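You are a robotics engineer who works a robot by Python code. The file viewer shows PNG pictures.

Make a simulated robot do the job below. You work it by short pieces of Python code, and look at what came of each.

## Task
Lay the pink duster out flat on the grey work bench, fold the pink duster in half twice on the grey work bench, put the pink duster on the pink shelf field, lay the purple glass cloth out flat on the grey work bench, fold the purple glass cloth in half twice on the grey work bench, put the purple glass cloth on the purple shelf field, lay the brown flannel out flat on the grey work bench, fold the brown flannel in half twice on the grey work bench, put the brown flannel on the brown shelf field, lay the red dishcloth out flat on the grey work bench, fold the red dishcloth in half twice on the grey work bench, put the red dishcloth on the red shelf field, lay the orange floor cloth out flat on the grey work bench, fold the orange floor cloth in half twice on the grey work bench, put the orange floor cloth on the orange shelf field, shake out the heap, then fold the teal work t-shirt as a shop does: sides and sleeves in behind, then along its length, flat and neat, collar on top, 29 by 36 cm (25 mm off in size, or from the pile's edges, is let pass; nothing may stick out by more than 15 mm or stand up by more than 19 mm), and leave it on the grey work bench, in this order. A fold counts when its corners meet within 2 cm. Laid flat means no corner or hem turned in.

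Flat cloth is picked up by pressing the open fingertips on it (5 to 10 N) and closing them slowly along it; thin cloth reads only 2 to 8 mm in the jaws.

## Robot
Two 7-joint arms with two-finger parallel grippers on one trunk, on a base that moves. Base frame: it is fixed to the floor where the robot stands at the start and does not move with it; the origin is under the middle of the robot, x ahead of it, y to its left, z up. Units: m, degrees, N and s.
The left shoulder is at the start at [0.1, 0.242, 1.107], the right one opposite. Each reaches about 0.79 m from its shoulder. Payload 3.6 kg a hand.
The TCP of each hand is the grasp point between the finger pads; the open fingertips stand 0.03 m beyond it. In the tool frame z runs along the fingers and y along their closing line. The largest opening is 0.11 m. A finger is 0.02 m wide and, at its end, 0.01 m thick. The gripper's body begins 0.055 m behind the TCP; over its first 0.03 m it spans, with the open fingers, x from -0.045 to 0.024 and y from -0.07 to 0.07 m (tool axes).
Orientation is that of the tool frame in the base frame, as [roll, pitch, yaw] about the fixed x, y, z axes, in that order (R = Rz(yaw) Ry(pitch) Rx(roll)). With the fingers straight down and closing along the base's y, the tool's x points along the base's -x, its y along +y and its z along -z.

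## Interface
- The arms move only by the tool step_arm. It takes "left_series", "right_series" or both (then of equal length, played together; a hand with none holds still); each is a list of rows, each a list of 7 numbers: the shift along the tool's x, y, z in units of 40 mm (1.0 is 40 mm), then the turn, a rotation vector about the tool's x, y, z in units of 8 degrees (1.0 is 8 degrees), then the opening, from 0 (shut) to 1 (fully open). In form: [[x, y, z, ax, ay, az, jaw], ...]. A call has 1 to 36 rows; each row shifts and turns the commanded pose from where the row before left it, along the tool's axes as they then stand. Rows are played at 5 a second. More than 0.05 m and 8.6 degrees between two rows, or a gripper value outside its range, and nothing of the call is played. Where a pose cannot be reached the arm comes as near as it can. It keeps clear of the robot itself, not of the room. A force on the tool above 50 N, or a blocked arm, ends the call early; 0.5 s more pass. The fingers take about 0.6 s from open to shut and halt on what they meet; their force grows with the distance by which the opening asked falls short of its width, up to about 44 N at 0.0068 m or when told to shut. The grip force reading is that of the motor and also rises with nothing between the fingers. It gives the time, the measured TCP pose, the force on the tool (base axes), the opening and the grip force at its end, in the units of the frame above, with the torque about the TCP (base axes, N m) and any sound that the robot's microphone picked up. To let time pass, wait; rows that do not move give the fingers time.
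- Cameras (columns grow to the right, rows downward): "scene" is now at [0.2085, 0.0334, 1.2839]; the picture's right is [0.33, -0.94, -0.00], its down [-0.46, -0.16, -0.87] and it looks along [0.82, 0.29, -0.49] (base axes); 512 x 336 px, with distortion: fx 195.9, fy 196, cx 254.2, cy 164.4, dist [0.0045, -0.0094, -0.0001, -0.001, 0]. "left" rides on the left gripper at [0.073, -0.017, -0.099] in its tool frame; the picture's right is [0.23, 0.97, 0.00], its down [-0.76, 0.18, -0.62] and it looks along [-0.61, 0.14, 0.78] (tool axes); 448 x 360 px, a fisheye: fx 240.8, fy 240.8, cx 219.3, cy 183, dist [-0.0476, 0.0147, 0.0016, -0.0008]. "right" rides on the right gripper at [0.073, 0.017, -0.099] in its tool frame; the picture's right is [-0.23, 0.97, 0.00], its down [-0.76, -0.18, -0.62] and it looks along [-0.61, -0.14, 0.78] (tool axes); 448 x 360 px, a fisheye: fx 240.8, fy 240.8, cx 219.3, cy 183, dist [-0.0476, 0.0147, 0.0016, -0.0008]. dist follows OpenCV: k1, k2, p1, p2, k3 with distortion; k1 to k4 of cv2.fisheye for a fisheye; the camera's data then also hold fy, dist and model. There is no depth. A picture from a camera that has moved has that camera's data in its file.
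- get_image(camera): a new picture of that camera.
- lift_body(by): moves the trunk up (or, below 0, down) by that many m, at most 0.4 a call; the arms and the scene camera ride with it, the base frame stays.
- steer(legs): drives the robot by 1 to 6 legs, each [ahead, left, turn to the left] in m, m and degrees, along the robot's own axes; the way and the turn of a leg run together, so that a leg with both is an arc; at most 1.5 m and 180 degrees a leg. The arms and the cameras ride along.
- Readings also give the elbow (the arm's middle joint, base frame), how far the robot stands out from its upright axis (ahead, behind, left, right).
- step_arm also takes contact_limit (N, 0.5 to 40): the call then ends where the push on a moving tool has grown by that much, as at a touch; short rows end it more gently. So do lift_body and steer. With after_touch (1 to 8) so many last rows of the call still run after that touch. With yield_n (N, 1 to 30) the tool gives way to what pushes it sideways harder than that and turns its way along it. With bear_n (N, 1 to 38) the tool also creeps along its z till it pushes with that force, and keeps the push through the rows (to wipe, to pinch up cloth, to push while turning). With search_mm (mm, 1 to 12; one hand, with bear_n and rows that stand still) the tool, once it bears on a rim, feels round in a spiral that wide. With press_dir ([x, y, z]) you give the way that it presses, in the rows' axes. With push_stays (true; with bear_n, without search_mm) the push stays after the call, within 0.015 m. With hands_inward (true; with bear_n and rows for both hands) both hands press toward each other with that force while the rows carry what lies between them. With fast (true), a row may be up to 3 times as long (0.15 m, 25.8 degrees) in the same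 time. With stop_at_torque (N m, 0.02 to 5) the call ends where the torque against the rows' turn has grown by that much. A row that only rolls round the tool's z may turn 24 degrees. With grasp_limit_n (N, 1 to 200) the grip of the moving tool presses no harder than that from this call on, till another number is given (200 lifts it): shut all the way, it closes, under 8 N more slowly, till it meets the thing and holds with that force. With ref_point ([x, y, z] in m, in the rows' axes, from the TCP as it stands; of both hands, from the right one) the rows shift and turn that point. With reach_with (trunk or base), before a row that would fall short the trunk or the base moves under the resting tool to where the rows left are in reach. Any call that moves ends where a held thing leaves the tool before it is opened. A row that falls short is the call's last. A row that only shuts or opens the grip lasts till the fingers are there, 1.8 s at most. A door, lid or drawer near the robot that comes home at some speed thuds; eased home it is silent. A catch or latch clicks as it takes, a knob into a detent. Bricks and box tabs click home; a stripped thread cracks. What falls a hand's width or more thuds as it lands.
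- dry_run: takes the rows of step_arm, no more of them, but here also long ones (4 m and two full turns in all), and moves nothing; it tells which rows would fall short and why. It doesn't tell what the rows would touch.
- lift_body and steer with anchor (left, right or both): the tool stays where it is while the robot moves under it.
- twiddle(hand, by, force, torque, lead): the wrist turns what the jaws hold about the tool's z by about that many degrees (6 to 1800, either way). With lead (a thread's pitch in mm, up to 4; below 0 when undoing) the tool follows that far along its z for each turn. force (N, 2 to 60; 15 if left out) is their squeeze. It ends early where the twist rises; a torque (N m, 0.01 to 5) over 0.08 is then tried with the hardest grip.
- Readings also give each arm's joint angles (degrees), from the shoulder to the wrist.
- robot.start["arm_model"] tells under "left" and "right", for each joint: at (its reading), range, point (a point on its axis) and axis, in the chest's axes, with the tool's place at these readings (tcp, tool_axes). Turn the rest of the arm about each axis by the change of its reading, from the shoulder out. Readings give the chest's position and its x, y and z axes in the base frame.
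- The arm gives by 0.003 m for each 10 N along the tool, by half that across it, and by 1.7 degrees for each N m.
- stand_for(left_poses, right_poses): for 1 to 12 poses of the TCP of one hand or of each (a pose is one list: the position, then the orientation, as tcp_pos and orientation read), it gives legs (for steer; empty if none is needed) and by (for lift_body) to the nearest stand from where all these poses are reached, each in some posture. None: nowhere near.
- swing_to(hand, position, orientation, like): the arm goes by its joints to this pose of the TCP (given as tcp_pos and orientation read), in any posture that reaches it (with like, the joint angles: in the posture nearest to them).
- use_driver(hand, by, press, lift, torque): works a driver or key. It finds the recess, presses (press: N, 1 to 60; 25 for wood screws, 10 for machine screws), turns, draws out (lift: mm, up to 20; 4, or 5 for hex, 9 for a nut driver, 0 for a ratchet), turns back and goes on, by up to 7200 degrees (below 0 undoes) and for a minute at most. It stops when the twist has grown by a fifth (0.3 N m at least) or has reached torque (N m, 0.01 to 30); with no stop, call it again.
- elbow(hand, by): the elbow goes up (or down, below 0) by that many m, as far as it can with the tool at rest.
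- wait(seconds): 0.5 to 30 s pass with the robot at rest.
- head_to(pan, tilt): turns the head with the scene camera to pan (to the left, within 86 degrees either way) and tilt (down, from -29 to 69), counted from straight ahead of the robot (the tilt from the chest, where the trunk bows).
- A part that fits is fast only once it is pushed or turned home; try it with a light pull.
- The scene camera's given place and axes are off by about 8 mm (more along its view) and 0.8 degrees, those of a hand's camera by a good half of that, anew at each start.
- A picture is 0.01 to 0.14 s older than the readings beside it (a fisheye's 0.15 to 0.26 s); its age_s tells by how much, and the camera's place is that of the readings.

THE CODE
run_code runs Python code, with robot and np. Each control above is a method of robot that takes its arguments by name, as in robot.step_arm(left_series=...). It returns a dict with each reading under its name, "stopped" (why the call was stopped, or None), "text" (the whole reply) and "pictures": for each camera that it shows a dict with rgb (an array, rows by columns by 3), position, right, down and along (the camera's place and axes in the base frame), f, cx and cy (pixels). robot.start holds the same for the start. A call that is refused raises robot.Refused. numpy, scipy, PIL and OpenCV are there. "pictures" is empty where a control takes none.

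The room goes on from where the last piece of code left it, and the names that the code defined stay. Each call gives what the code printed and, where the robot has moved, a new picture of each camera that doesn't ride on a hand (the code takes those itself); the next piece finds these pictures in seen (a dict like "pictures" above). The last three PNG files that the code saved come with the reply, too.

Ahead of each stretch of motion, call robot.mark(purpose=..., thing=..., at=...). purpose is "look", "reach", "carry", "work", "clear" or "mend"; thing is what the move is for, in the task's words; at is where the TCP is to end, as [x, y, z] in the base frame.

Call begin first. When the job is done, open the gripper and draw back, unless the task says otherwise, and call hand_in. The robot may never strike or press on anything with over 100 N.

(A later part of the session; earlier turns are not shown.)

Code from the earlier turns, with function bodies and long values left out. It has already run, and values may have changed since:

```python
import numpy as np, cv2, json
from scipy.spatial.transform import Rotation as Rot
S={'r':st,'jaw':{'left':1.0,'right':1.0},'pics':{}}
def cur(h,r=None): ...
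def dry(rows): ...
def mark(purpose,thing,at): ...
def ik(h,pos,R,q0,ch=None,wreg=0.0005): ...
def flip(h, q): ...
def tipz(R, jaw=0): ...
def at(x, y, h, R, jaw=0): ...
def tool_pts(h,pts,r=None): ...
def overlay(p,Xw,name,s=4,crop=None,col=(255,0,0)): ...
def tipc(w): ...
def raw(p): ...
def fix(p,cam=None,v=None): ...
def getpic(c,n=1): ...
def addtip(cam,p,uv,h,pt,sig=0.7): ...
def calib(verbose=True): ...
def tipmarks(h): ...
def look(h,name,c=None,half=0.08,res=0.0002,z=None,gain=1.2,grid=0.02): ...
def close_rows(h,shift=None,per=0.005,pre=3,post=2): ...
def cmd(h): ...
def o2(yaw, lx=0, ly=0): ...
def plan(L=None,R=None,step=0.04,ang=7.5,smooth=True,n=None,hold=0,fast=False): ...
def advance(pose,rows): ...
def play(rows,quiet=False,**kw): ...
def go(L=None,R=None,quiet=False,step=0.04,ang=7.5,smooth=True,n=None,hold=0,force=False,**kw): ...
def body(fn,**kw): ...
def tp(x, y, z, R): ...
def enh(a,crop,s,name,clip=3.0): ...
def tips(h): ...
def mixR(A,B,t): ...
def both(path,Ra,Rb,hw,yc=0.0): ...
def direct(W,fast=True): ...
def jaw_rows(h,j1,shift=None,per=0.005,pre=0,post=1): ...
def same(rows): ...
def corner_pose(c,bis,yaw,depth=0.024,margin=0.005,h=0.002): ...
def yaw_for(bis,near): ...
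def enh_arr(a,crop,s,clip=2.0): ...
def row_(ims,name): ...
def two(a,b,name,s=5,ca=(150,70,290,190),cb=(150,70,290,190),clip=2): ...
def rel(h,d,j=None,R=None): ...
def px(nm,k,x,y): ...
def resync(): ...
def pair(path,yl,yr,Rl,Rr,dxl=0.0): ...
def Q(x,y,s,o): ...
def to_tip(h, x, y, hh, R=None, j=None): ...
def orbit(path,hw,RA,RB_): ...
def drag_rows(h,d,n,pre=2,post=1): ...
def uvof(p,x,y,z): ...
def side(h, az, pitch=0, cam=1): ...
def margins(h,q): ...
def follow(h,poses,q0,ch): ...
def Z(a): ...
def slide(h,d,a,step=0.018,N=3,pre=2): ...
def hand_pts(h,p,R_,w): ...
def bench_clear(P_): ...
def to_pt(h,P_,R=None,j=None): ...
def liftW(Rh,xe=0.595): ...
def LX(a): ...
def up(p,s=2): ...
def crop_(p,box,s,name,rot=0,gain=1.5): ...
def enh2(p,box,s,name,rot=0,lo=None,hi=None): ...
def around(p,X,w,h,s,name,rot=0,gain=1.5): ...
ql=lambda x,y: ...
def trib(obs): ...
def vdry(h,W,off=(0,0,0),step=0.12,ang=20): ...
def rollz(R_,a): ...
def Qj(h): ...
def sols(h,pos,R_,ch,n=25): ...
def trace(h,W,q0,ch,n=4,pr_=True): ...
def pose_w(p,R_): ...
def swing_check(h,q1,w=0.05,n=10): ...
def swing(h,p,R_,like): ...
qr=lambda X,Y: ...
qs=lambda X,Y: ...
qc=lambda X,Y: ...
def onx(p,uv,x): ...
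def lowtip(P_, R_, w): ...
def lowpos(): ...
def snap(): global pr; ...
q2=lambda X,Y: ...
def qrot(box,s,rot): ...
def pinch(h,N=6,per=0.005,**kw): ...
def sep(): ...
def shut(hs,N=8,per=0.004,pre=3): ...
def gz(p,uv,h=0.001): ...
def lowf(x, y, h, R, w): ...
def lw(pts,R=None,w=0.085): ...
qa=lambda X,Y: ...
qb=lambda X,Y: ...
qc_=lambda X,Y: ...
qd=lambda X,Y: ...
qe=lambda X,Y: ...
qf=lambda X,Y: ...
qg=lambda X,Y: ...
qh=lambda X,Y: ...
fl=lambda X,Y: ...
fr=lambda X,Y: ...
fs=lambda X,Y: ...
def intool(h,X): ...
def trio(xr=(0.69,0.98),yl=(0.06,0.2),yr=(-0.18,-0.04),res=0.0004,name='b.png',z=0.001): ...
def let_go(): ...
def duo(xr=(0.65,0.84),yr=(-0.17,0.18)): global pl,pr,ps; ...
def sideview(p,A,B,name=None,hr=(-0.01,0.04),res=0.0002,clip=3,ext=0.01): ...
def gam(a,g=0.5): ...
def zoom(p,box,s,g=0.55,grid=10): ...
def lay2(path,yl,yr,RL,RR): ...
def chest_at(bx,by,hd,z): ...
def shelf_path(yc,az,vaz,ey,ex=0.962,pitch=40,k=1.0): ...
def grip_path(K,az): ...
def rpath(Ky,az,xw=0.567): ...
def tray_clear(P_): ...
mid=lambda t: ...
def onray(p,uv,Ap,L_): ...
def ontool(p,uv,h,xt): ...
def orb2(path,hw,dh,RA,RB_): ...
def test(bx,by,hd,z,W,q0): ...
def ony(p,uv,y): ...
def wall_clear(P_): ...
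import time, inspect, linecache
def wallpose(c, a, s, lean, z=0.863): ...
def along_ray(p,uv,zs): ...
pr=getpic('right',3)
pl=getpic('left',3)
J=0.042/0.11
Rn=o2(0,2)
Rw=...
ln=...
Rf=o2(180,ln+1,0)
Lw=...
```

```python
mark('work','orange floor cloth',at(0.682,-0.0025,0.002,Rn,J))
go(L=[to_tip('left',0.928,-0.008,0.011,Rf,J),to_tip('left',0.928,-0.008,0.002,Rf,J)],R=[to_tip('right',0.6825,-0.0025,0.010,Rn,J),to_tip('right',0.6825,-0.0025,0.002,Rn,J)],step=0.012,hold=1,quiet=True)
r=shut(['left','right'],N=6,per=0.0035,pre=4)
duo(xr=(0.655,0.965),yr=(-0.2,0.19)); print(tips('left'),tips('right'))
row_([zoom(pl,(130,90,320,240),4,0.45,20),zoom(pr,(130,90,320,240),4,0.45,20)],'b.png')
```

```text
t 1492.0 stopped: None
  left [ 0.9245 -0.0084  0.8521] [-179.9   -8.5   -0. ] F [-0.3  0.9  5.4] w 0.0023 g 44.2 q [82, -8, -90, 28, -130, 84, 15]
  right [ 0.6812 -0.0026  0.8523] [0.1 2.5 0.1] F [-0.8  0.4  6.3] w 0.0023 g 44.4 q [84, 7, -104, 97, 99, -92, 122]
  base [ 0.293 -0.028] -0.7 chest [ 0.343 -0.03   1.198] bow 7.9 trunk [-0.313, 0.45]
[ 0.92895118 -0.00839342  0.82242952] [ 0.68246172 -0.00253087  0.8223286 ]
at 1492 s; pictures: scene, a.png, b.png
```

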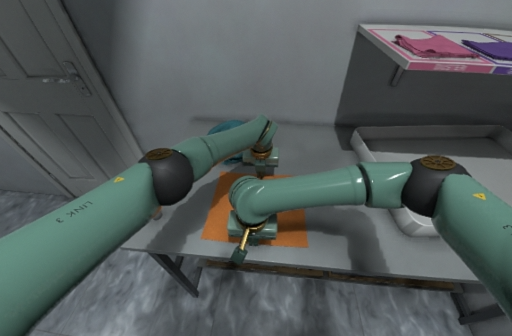

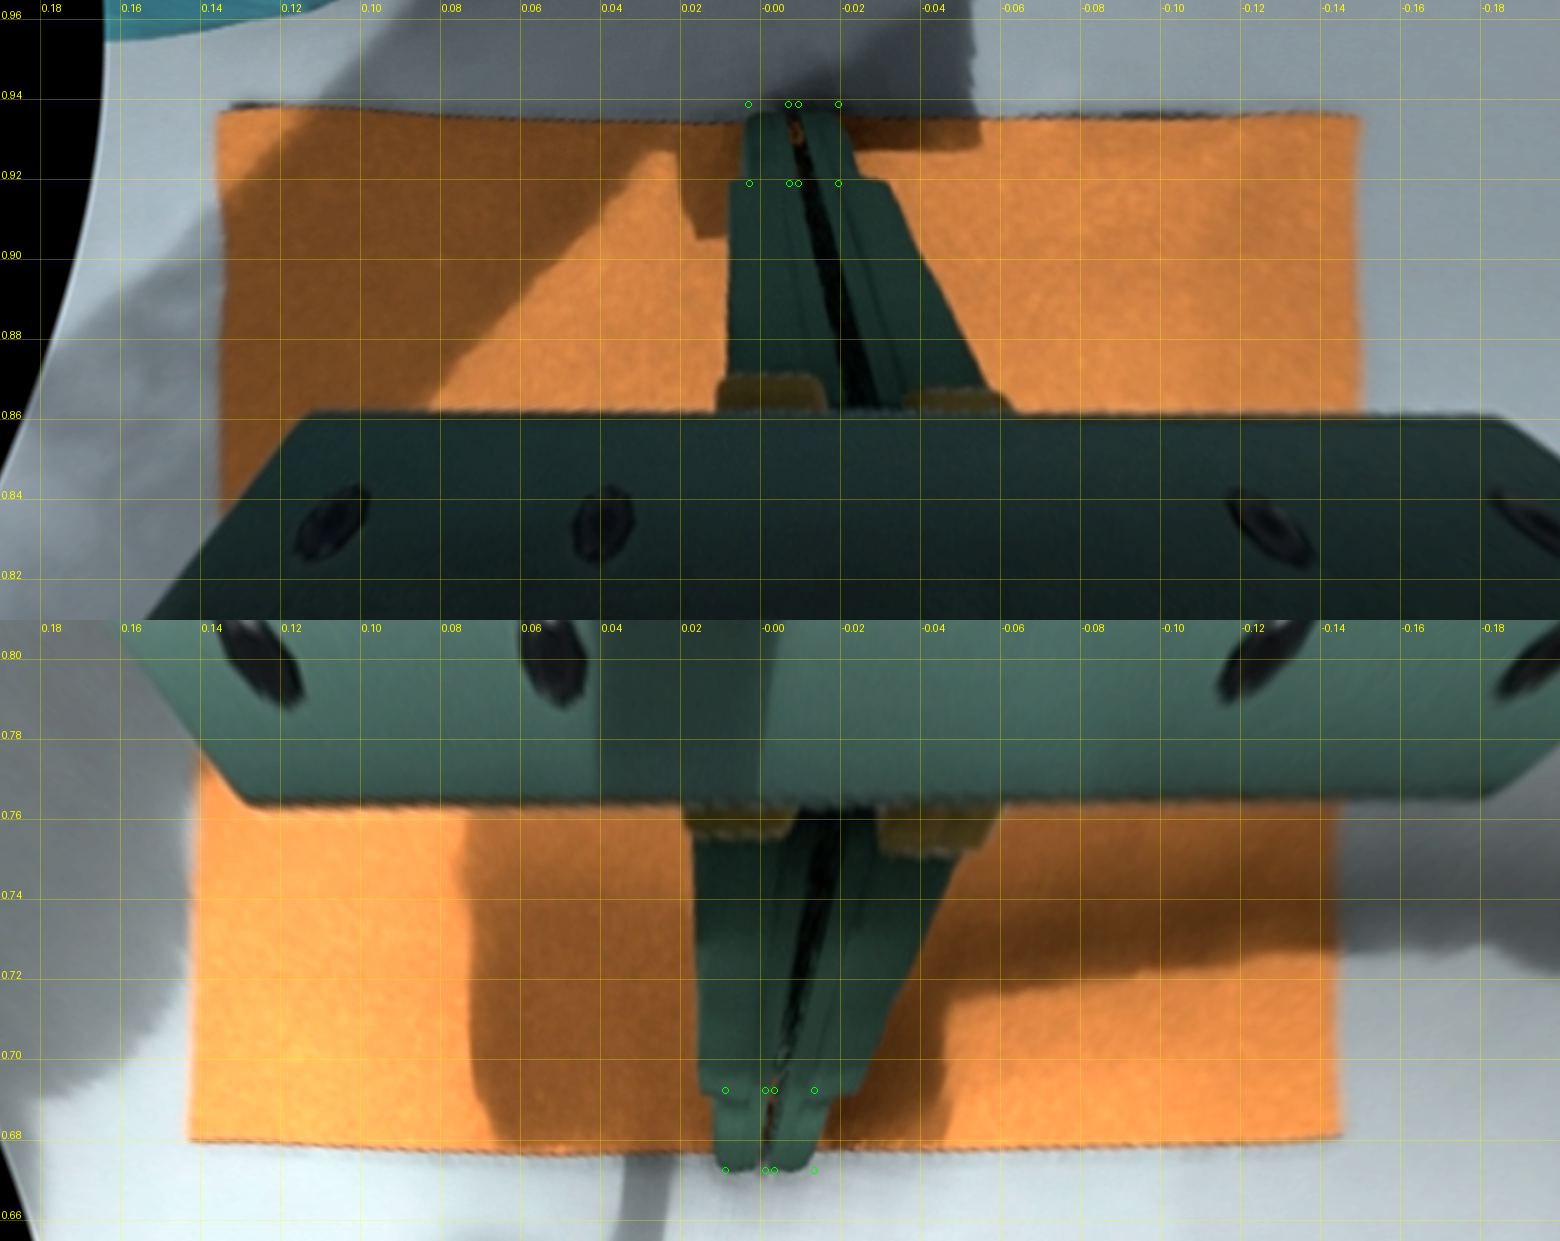

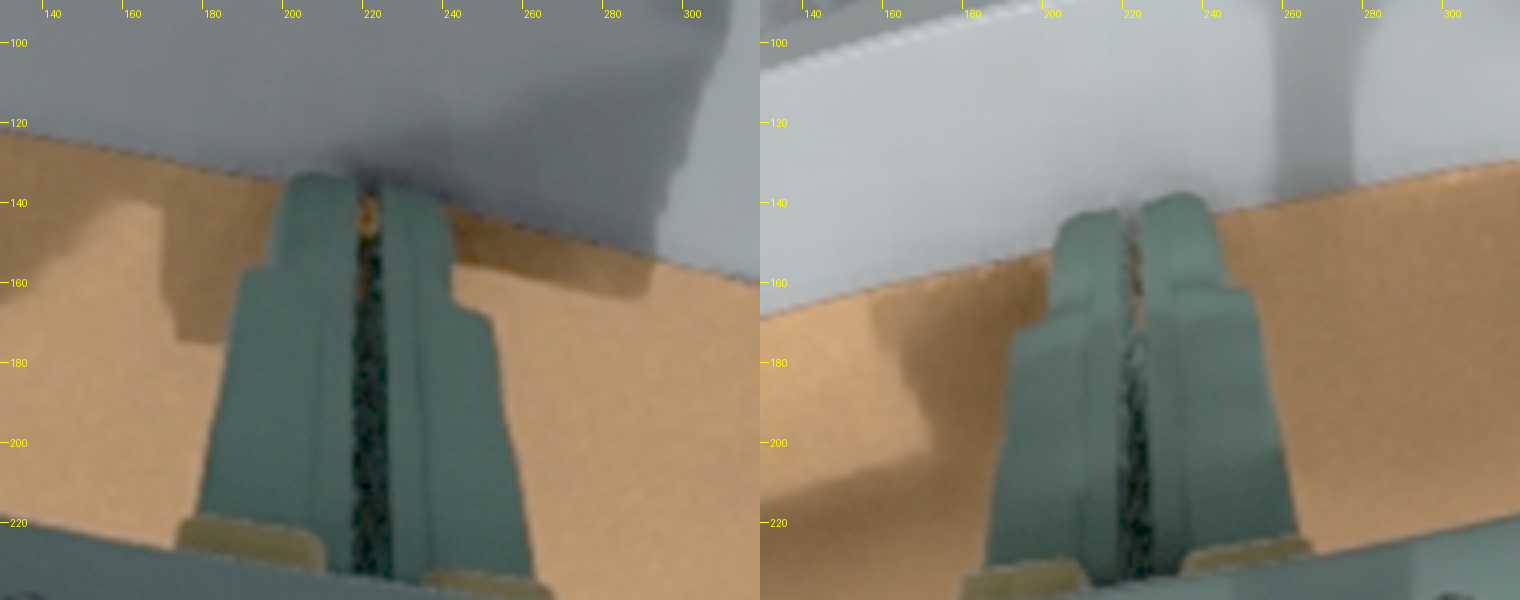

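```python
pl=getpic('left',10); pr=getpic('right',10)
row_([zoom(pl,(195,120,250,200),11,0.35,10),zoom(pr,(195,120,250,200),11,0.35,10)],'b.png')
for uv in[(221,138),(221,148),(220,165)]: print(uv,ontool(pl,uv,'left',0.005),ontool(pl,uv,'left',0.0))
for uv in[(222,150),(223,172)]: print(uv,ontool(pr,uv,'right',0.005),ontool(pr,uv,'right',0.0))
```

```text
(221, 138) [ 0.005  -0.0004  0.0037] [0.     0.0009 0.0134]
(221, 148) [ 0.005  -0.0004 -0.0083] [-0.      0.0008  0.0006]
(220, 165) [ 0.005  -0.001  -0.0252] [ 0.      0.0002 -0.0177]
(222, 150) [ 0.005   0.0011 -0.0023] [0.     0.0001 0.0064]
(223, 172) [ 0.005   0.0015 -0.0253] [ 0.      0.0004 -0.0182]
at 1492 s; pictures: b.png
```

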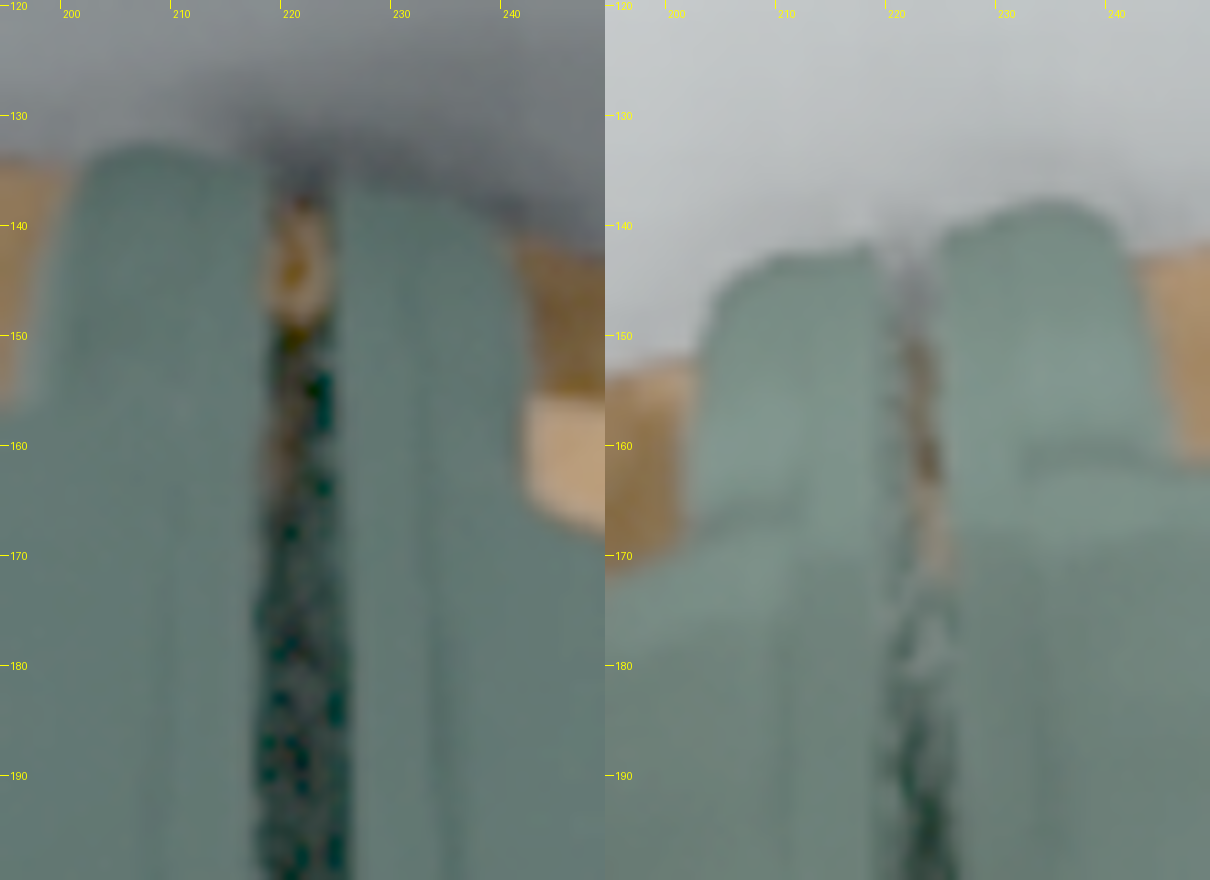

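```python
S['cmd']={}
tl,tr=tips('left'),tips('right'); c=(tl+tr)/2; hw=np.linalg.norm(tl-tr)/2; phi=np.degrees(np.arctan2(*(tl-tr)[1::-1])); print(c,hw,phi)
RA=Z(-phi)@cur('left')[1]; RB_=Z(-phi)@cur('right')[1]
mark('work','orange floor cloth',(0.60,0.10,0.95))
hw2=hw+0.001; YC=-0.015
P=orbit([(c[0],c[1],0.025,phi,0),(c[0]-0.003,c[1],0.08,phi,0),(c[0]-0.01,c[1],0.14,phi+3,0),(0.78,-0.006,0.175,22,-1),(0.735,-0.01,0.185,52,-4),(0.675,-0.013,0.185,80,-10),(0.618,YC,0.17,90,-16),(0.591,YC,0.135,90,-18),(0.586,YC,0.095,90,-19)],hw2,RA,RB_)
r=go(**P,step=0.026,ang=6,hold=2)
ps=getpic('scene',2); pl=getpic('left',1); pr=getpic('right',1)
zoom(ps,(130,160,380,336),4,0.5,0).save('a.png')
row_([zoom(pl,(120,0,330,220),4,0.45,20),zoom(pr,(120,0,330,220),4,0.45,20)],'b.png')
```

```text
[ 0.80570645 -0.00546214  0.82237906] 0.12327959650740336 -1.3624775045410893
t 1497.8 stopped: None
  left [0.5967 0.105  0.9418] [-91.4  -8.5 -19.5] F [ 0.5  0.8 -0.1] w 0.0025 g 44.4 q [77, 35, -83, 124, -136, 131, 134]
  right [ 0.5957 -0.1383  0.9406] [90.7  2.7 19.3] F [-0.2 -0.1 -1. ] w 0.0023 g 43.9 q [74, 35, -80, 124, 131, -118, 36]
  base [ 0.293 -0.028] -0.7 chest [ 0.342 -0.029  1.201] bow 7.8 trunk [-0.313, 0.45]
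at 1498 s; pictures: scene, a.png, b.png
```

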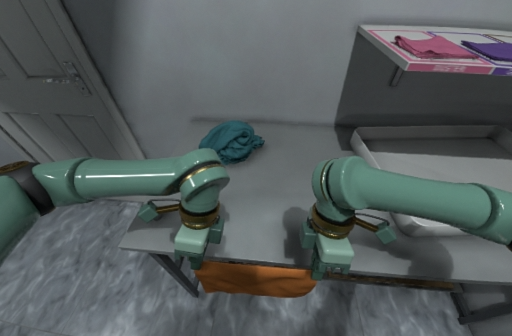

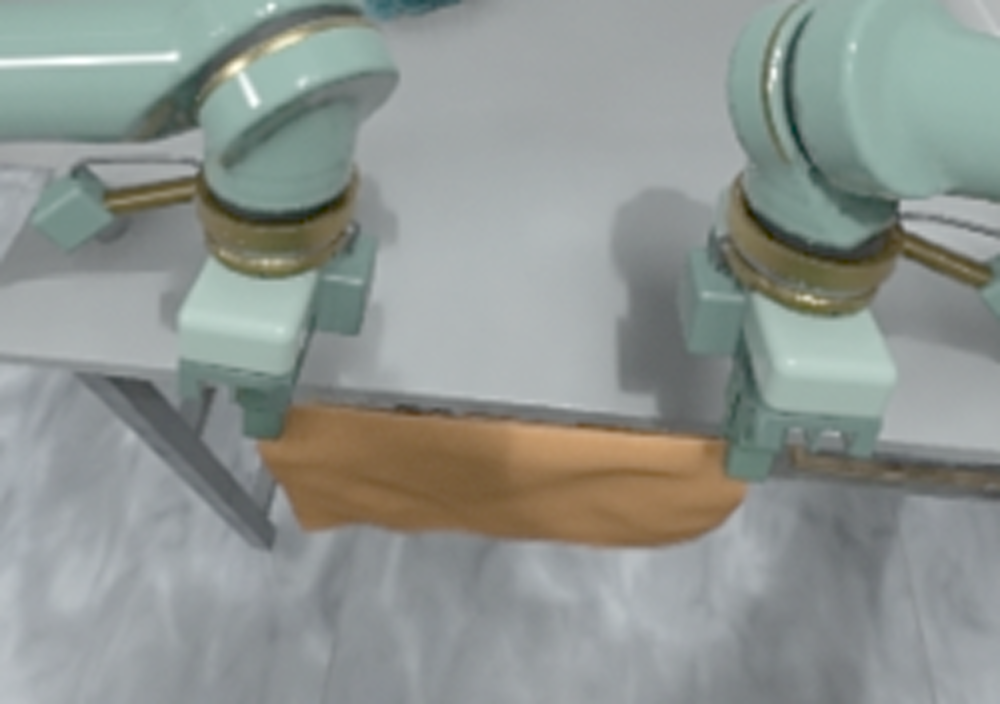

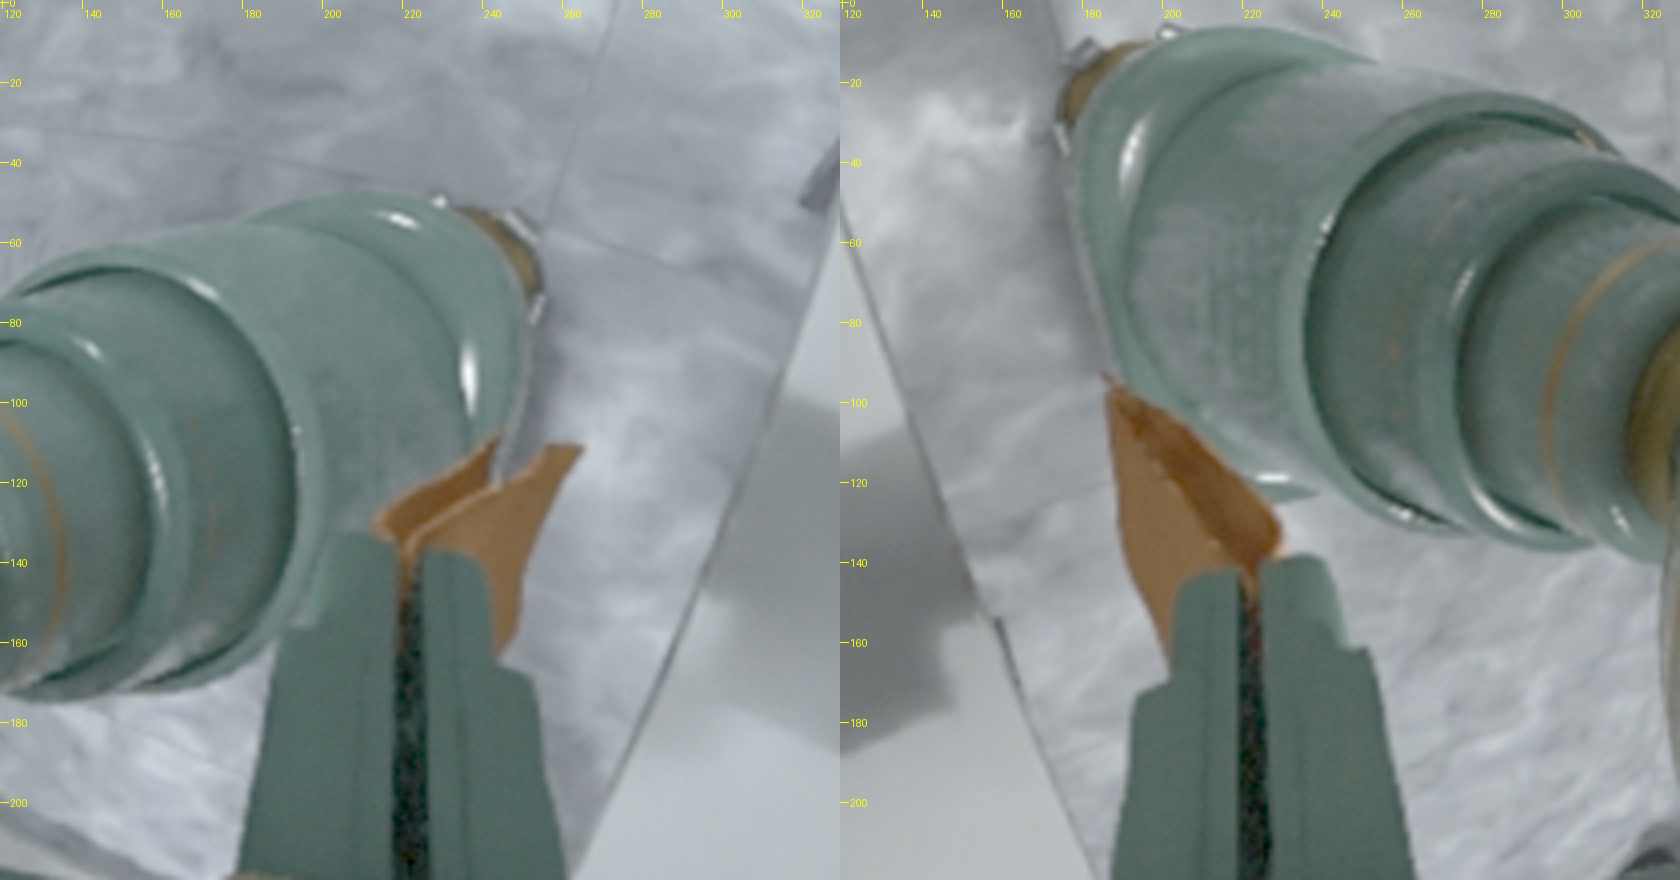

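```python
mark('work','orange floor cloth',(0.83,0.11,0.86))
for lean,xe in((-38,0.815),(-35,0.812),(-32,0.81),(-29,0.81)):
    P=orbit([(0.598,YC,0.068,90,-21),(0.635,YC,0.05,90,-25),(0.70,YC,0.034,90,-29),(0.765,YC,0.02,90,lean+1),(xe,YC,0.011,90,lean)],hw2+0.0015,RA,RB_)
    t=dry(plan(**P,step=0.022)); print(lean,t[:150])
    if 'every row' in t: break
r=go(**P,step=0.022,hold=1)
pr=getpic('right',3); ps=getpic('scene',3); pl=getpic('left',3)
trio(xr=(0.62,0.88),yl=(0.04,0.18),yr=(-0.2,-0.06),name='a.png')
row_([zoom(pl,(60,40,330,260),3.3,0.45,20),zoom(pr,(120,40,390,260),3.3,0.45,20)],'b.png')
```

```text
-38 left hand would fall short: row 12, 13 (row 12: the arm is stretched; short by 0.012 m and 0.0 degrees; the last pose is in reach with the trunk moved
-35 left hand would fall short: row 12 (row 12: the arm is stretched; short by 0.015 m and 0.0 degrees; the last pose is in reach with the trunk moved by 
-32 right hand would fall short: row 12 (row 12: the arm is stretched; short by 0.005 m and 0.0 degrees; the last pose is in reach with the trunk moved by
-29 every row is in reach
t 1501.4 stopped: None
  left [0.8229 0.1059 0.8552] [-92.7  -8.  -29.4] F [-0.7 -4.  -0.1] w 0.0025 g 43.9 q [83, 2, -100, 31, -126, 126, 75]
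  right [ 0.8236 -0.1405  0.8538] [90.1  2.8 29.3] F [-1.1  2.8  0.1] w 0.0023 g 44.2 q [76, 1, -74, 28, 128, -130, -17]
  base [ 0.293 -0.028] -0.7 chest [ 0.343 -0.03   1.198] bow 7.9 trunk [-0.313, 0.45]
at 1501 s; pictures: scene, a.png, b.png
```

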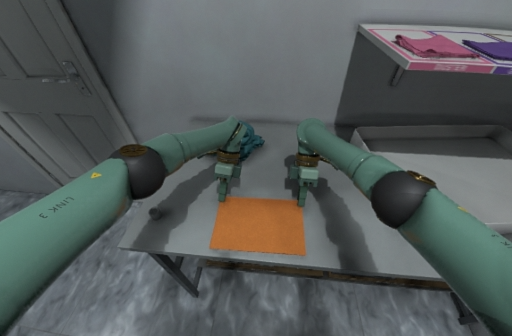

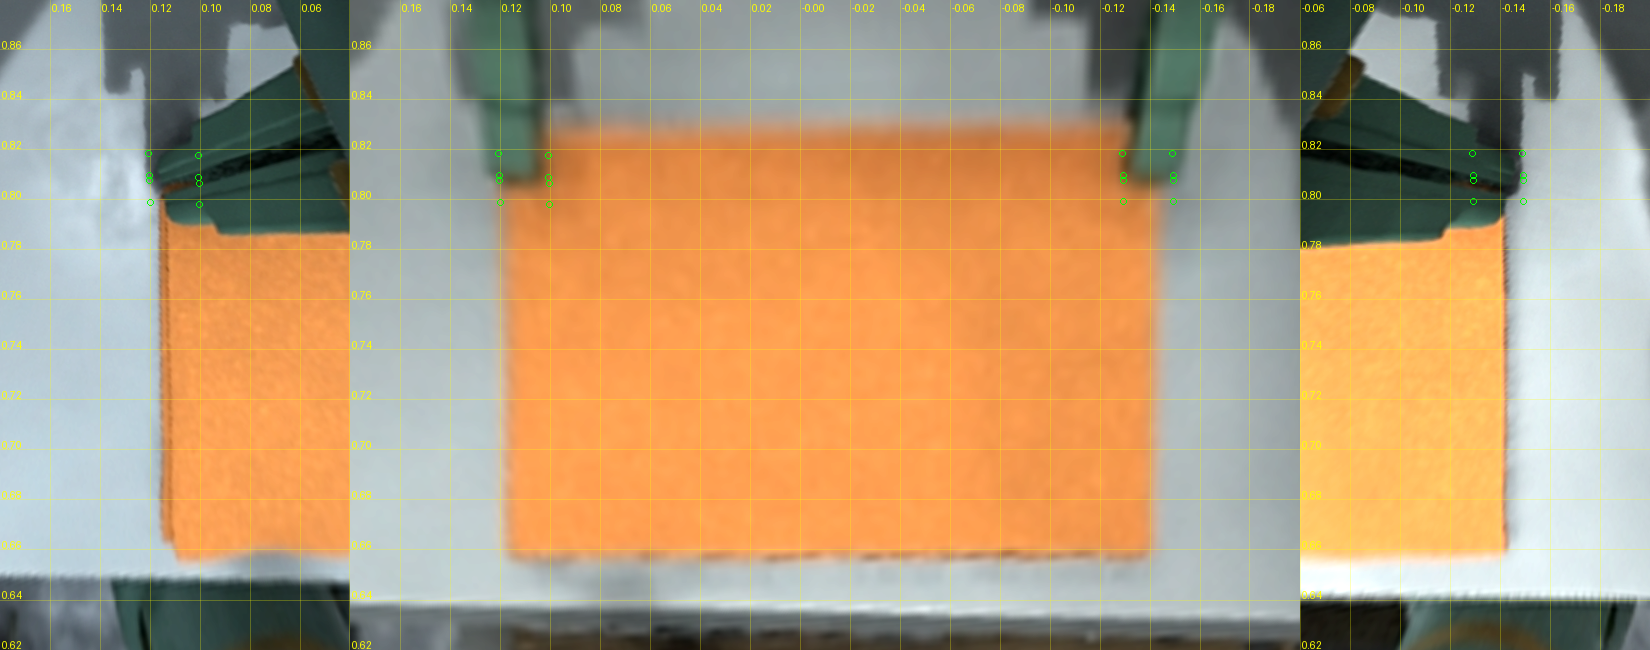

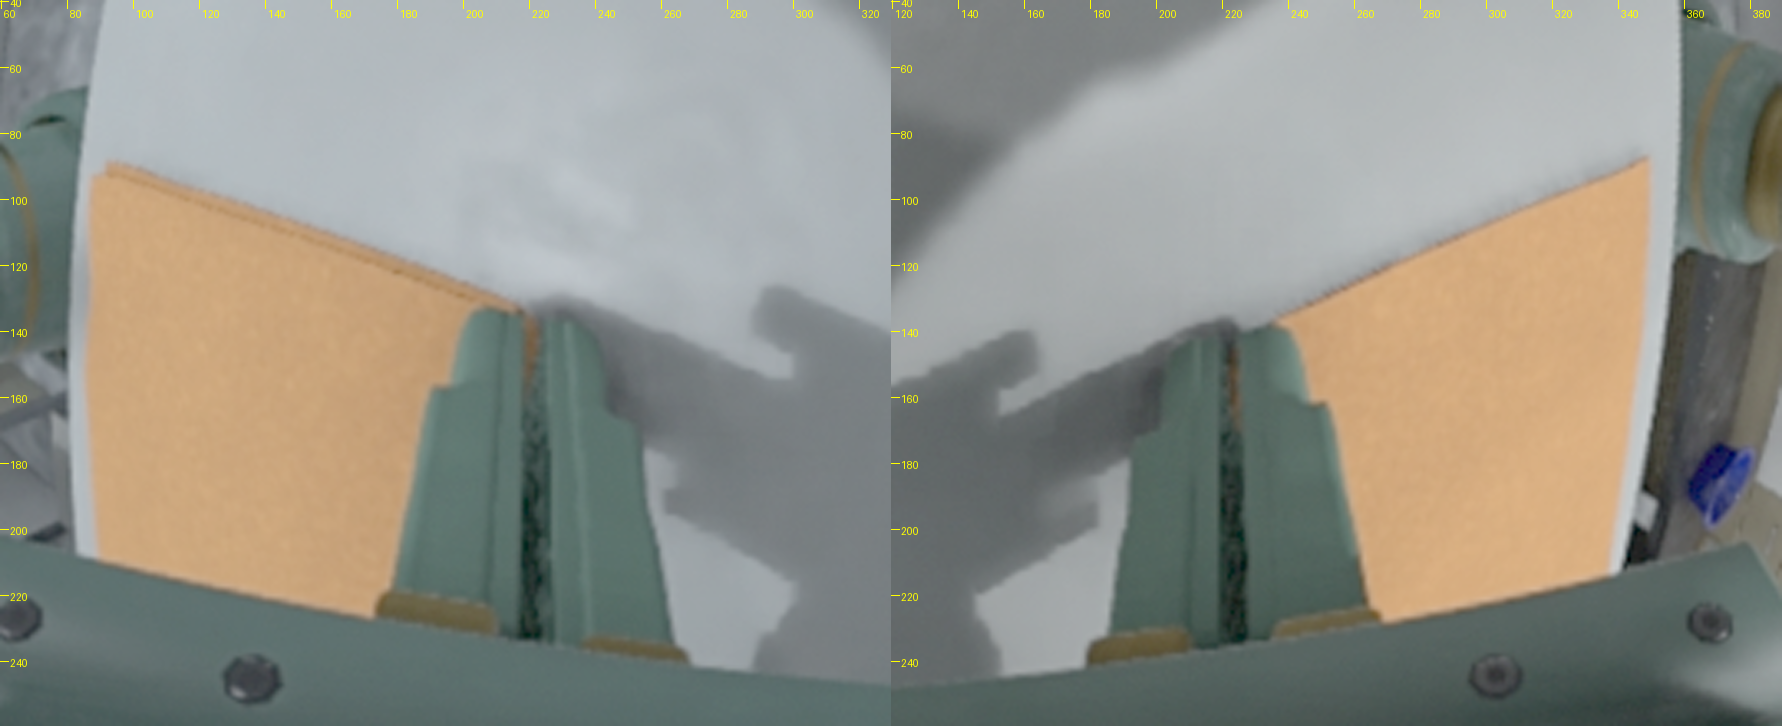

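```python
mark('clear','orange floor cloth',(0.79,0.15,0.89))
go(L=[rel('left',(-0.001,-0.0015,0.0005),0)],R=[rel('right',(-0.001,0.0015,0.001),0)],quiet=True)
go(L=[rel('left',(0.0,0,0.002),0.125)],R=[rel('right',(0.0,0,0.002),0.125)],hold=1,quiet=True)
A=Rot.from_rotvec(np.radians([0,-14,0])).as_matrix()
RL1=cmd('left')[1]; RR1=cmd('right')[1]
go(L=[rel('left',(0.001,0.016,0.001)),rel('left',(-0.002,0.03,0.005)),rel('left',(-0.025,0.04,0.04),R=A@RL1,j=0.4)],R=[rel('right',(0.001,-0.016,0.001)),rel('right',(-0.002,-0.03,0.005)),rel('right',(-0.03,-0.04,0.035),R=A@RR1,j=0.4)],step=0.014,hold=1)
pr=getpic('right',3); ps=getpic('scene',3); pl=getpic('left',3)
trio(xr=(0.62,0.88),yl=(0.04,0.18),yr=(-0.2,-0.06),name='a.png')
row_([zoom(pl,(60,60,330,260),3.3,0.45,20),zoom(pr,(120,60,390,260),3.3,0.45,20)],'b.png')
```

```text
t 1504.4 stopped: None
  left [0.796  0.146  0.8984] [-90.7  -8.7 -15.3] F [ 0.7  0.3 -0.8] w 0.0444 g 0.0 q [86, 27, -92, 78, -132, 119, 102]
  right [ 0.7931 -0.1804  0.8919] [90.8  2.5 15. ] F [-0.3 -0.2  0. ] w 0.0442 g 0.1 q [74, 26, -73, 78, 123, -123, 0]
  base [ 0.293 -0.028] -0.7 chest [ 0.343 -0.03   1.198] bow 7.9 trunk [-0.313, 0.45]
at 1504 s; pictures: scene, a.png, b.png
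```

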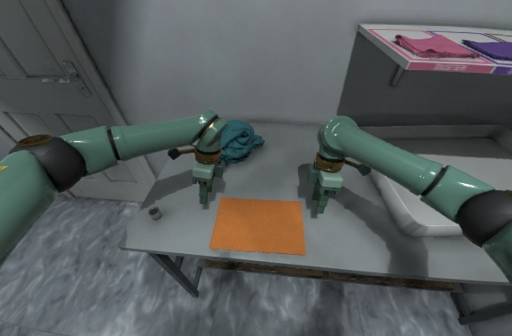

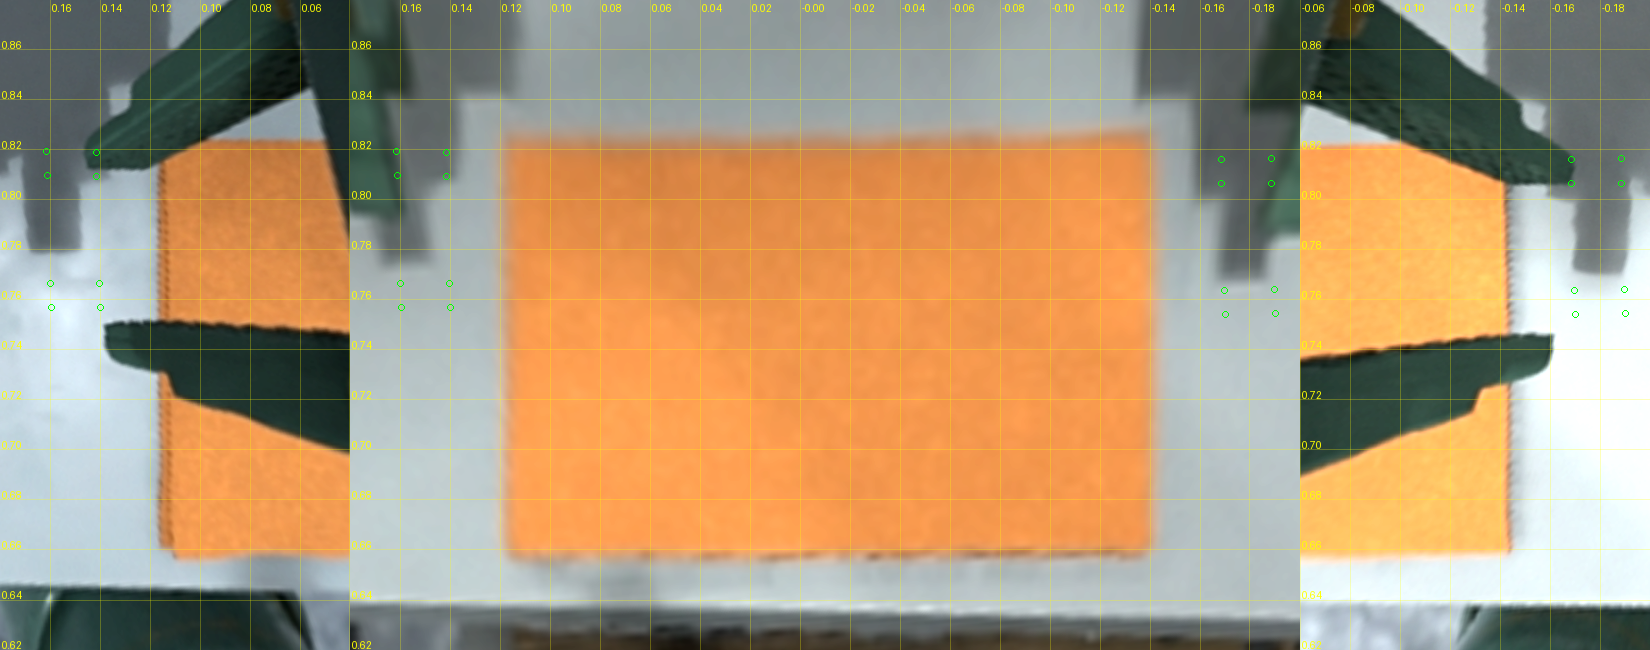

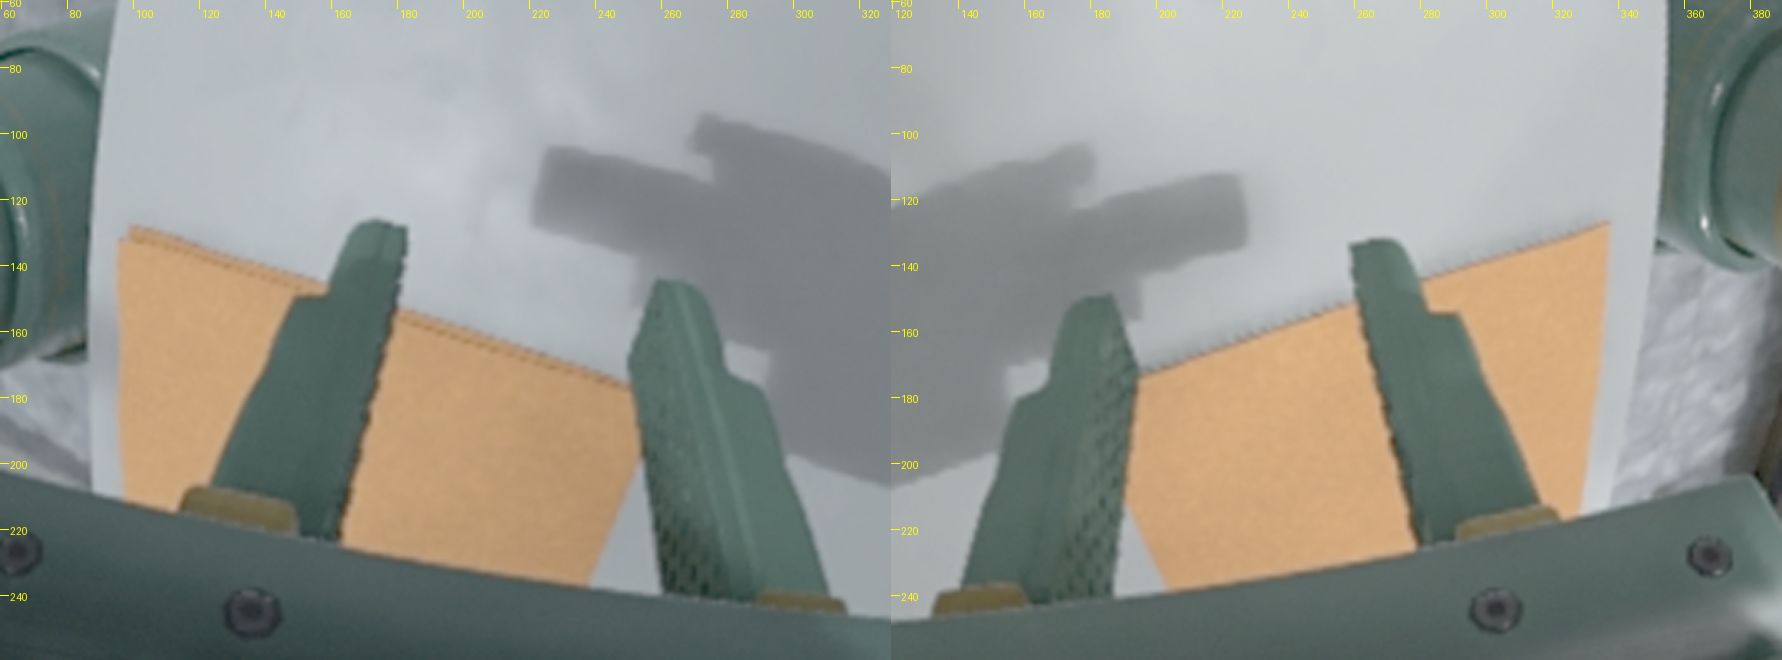

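```python
Rn=o2(0,3); Rf=o2(180,-3); J=0.043/0.11; ym=-0.0145
mark('reach','orange floor cloth',at(0.666,ym,0.003,Rn,J))
Rw=[(at(0.715,-0.115,0.05,o2(42,-5),J),o2(42,-5),J),(at(0.672,ym-0.012,0.033,o2(5,2),J),o2(5,2),J),(at(0.666,ym,0.014,Rn,J),Rn,J)]
Lw=[(at(0.81,0.08,0.052,o2(222,-8),J),o2(222,-8),J),(at(0.818,ym+0.012,0.033,o2(185,-4),J),o2(185,-4),J),(at(0.817,ym,0.014,Rf,J),Rf,J)]
r=go(L=Lw,R=Rw,step=0.03,hold=1)
duo(xr=(0.635,0.85),yr=(-0.17,0.14)); print(tips('left'),tips('right'))
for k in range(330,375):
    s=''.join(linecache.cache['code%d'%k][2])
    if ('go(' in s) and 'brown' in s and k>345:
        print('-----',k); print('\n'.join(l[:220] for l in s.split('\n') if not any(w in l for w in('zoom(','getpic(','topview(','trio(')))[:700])
```

```text
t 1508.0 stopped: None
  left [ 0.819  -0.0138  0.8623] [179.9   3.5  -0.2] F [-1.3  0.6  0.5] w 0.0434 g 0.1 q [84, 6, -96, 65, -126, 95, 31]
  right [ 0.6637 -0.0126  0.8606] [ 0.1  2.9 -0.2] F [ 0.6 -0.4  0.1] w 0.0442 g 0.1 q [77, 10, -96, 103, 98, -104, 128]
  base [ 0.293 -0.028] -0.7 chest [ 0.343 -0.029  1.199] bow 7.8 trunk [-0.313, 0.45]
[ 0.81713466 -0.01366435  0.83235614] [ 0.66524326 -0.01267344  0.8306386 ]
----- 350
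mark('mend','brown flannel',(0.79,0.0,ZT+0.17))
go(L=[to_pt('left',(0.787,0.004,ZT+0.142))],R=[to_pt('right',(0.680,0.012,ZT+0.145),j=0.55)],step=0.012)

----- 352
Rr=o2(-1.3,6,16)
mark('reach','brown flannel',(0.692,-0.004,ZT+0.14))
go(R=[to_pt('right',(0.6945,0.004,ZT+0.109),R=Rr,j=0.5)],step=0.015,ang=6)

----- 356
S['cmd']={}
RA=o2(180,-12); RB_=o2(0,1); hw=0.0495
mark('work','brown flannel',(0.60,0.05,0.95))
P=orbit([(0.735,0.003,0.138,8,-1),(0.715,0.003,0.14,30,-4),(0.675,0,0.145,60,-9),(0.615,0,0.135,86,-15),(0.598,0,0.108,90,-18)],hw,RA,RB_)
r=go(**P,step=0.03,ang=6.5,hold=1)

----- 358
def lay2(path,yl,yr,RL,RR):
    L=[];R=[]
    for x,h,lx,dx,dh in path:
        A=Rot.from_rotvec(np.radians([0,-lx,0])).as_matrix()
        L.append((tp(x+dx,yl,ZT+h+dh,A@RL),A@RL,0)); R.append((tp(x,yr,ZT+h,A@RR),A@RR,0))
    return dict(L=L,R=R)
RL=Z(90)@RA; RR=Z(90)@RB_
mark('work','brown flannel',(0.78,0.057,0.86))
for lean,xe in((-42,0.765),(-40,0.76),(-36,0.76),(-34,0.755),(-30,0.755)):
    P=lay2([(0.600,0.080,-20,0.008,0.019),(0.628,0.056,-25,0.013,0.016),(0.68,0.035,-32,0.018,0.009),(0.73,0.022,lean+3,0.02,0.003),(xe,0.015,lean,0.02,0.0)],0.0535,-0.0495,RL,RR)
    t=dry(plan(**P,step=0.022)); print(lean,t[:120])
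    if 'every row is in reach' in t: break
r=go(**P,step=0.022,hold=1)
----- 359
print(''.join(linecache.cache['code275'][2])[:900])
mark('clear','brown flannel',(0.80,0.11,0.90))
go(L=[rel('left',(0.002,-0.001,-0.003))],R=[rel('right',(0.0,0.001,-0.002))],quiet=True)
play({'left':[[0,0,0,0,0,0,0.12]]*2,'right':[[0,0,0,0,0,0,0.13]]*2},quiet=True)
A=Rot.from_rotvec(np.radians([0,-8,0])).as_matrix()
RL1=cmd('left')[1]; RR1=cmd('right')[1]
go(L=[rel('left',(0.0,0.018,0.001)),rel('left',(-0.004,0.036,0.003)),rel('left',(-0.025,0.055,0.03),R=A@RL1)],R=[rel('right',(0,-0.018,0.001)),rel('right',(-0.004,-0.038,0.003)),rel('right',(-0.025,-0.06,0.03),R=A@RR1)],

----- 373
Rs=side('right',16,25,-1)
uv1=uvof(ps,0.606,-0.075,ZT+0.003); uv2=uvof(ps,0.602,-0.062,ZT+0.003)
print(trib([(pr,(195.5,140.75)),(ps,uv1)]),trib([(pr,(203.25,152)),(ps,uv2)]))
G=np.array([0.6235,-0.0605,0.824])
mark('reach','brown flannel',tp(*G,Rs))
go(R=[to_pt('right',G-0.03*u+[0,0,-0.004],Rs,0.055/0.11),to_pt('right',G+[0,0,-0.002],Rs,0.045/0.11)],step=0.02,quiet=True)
at 1508 s; pictures: scene, a.png
```

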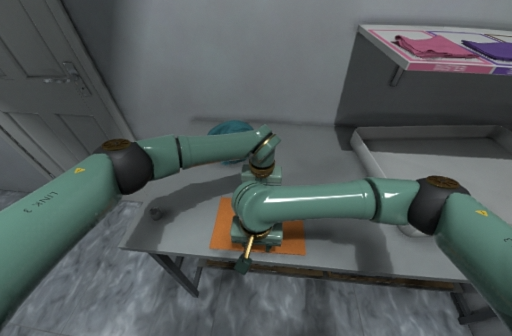

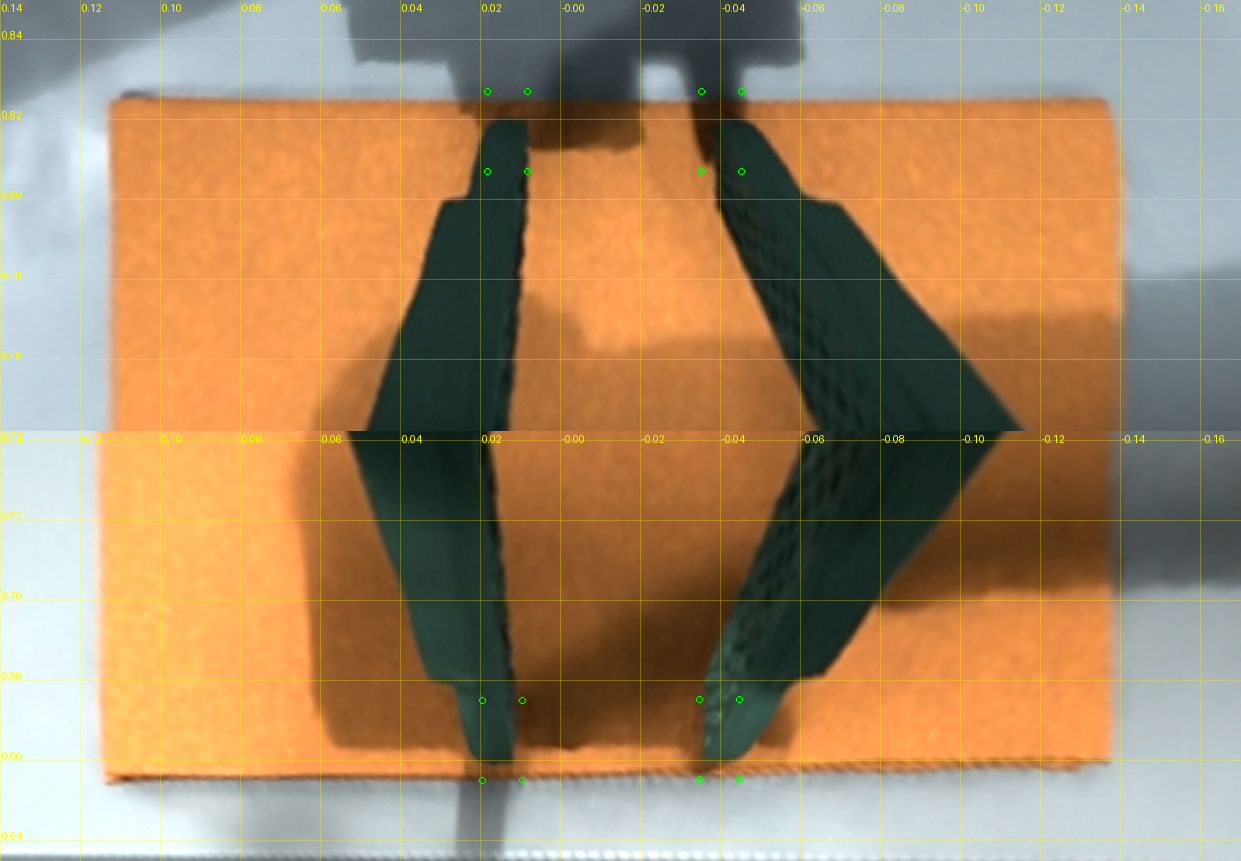

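```python
mark('work','orange floor cloth',at(0.661,-0.0115,0.003,Rn))
go(L=[to_tip('left',0.819,-0.013,0.0035,Rf,J)],R=[to_tip('right',0.6615,-0.0115,0.0035,Rn,J)],step=0.01,hold=1,quiet=True)
r=shut(['left','right'],N=7,per=0.003,pre=4)
duo(xr=(0.635,0.85),yr=(-0.17,0.14))
pl=getpic('left',6); pr=getpic('right',6)
row_([zoom(pl,(170,115,275,200),8,0.4,10),zoom(pr,(170,115,275,200),8,0.4,10)],'b.png')
```

```text
t 1518.4 stopped: None
  left [ 0.8196 -0.0146  0.8514] [179.9   3.4   0. ] F [-1.  -1.1  8.4] w 0.0019 g 44.4 q [83, 6, -96, 63, -126, 94, 31]
  right [ 0.6605 -0.0116  0.8525] [ 0.1  3.  -0.1] F [1.1 1.6 4.7] w 0.0018 g 43.7 q [76, 10, -97, 103, 96, -103, 127]
  base [ 0.293 -0.028] -0.7 chest [ 0.343 -0.03   1.2  ] bow 7.8 trunk [-0.313, 0.45]
at 1518 s; pictures: scene, a.png, b.png
```

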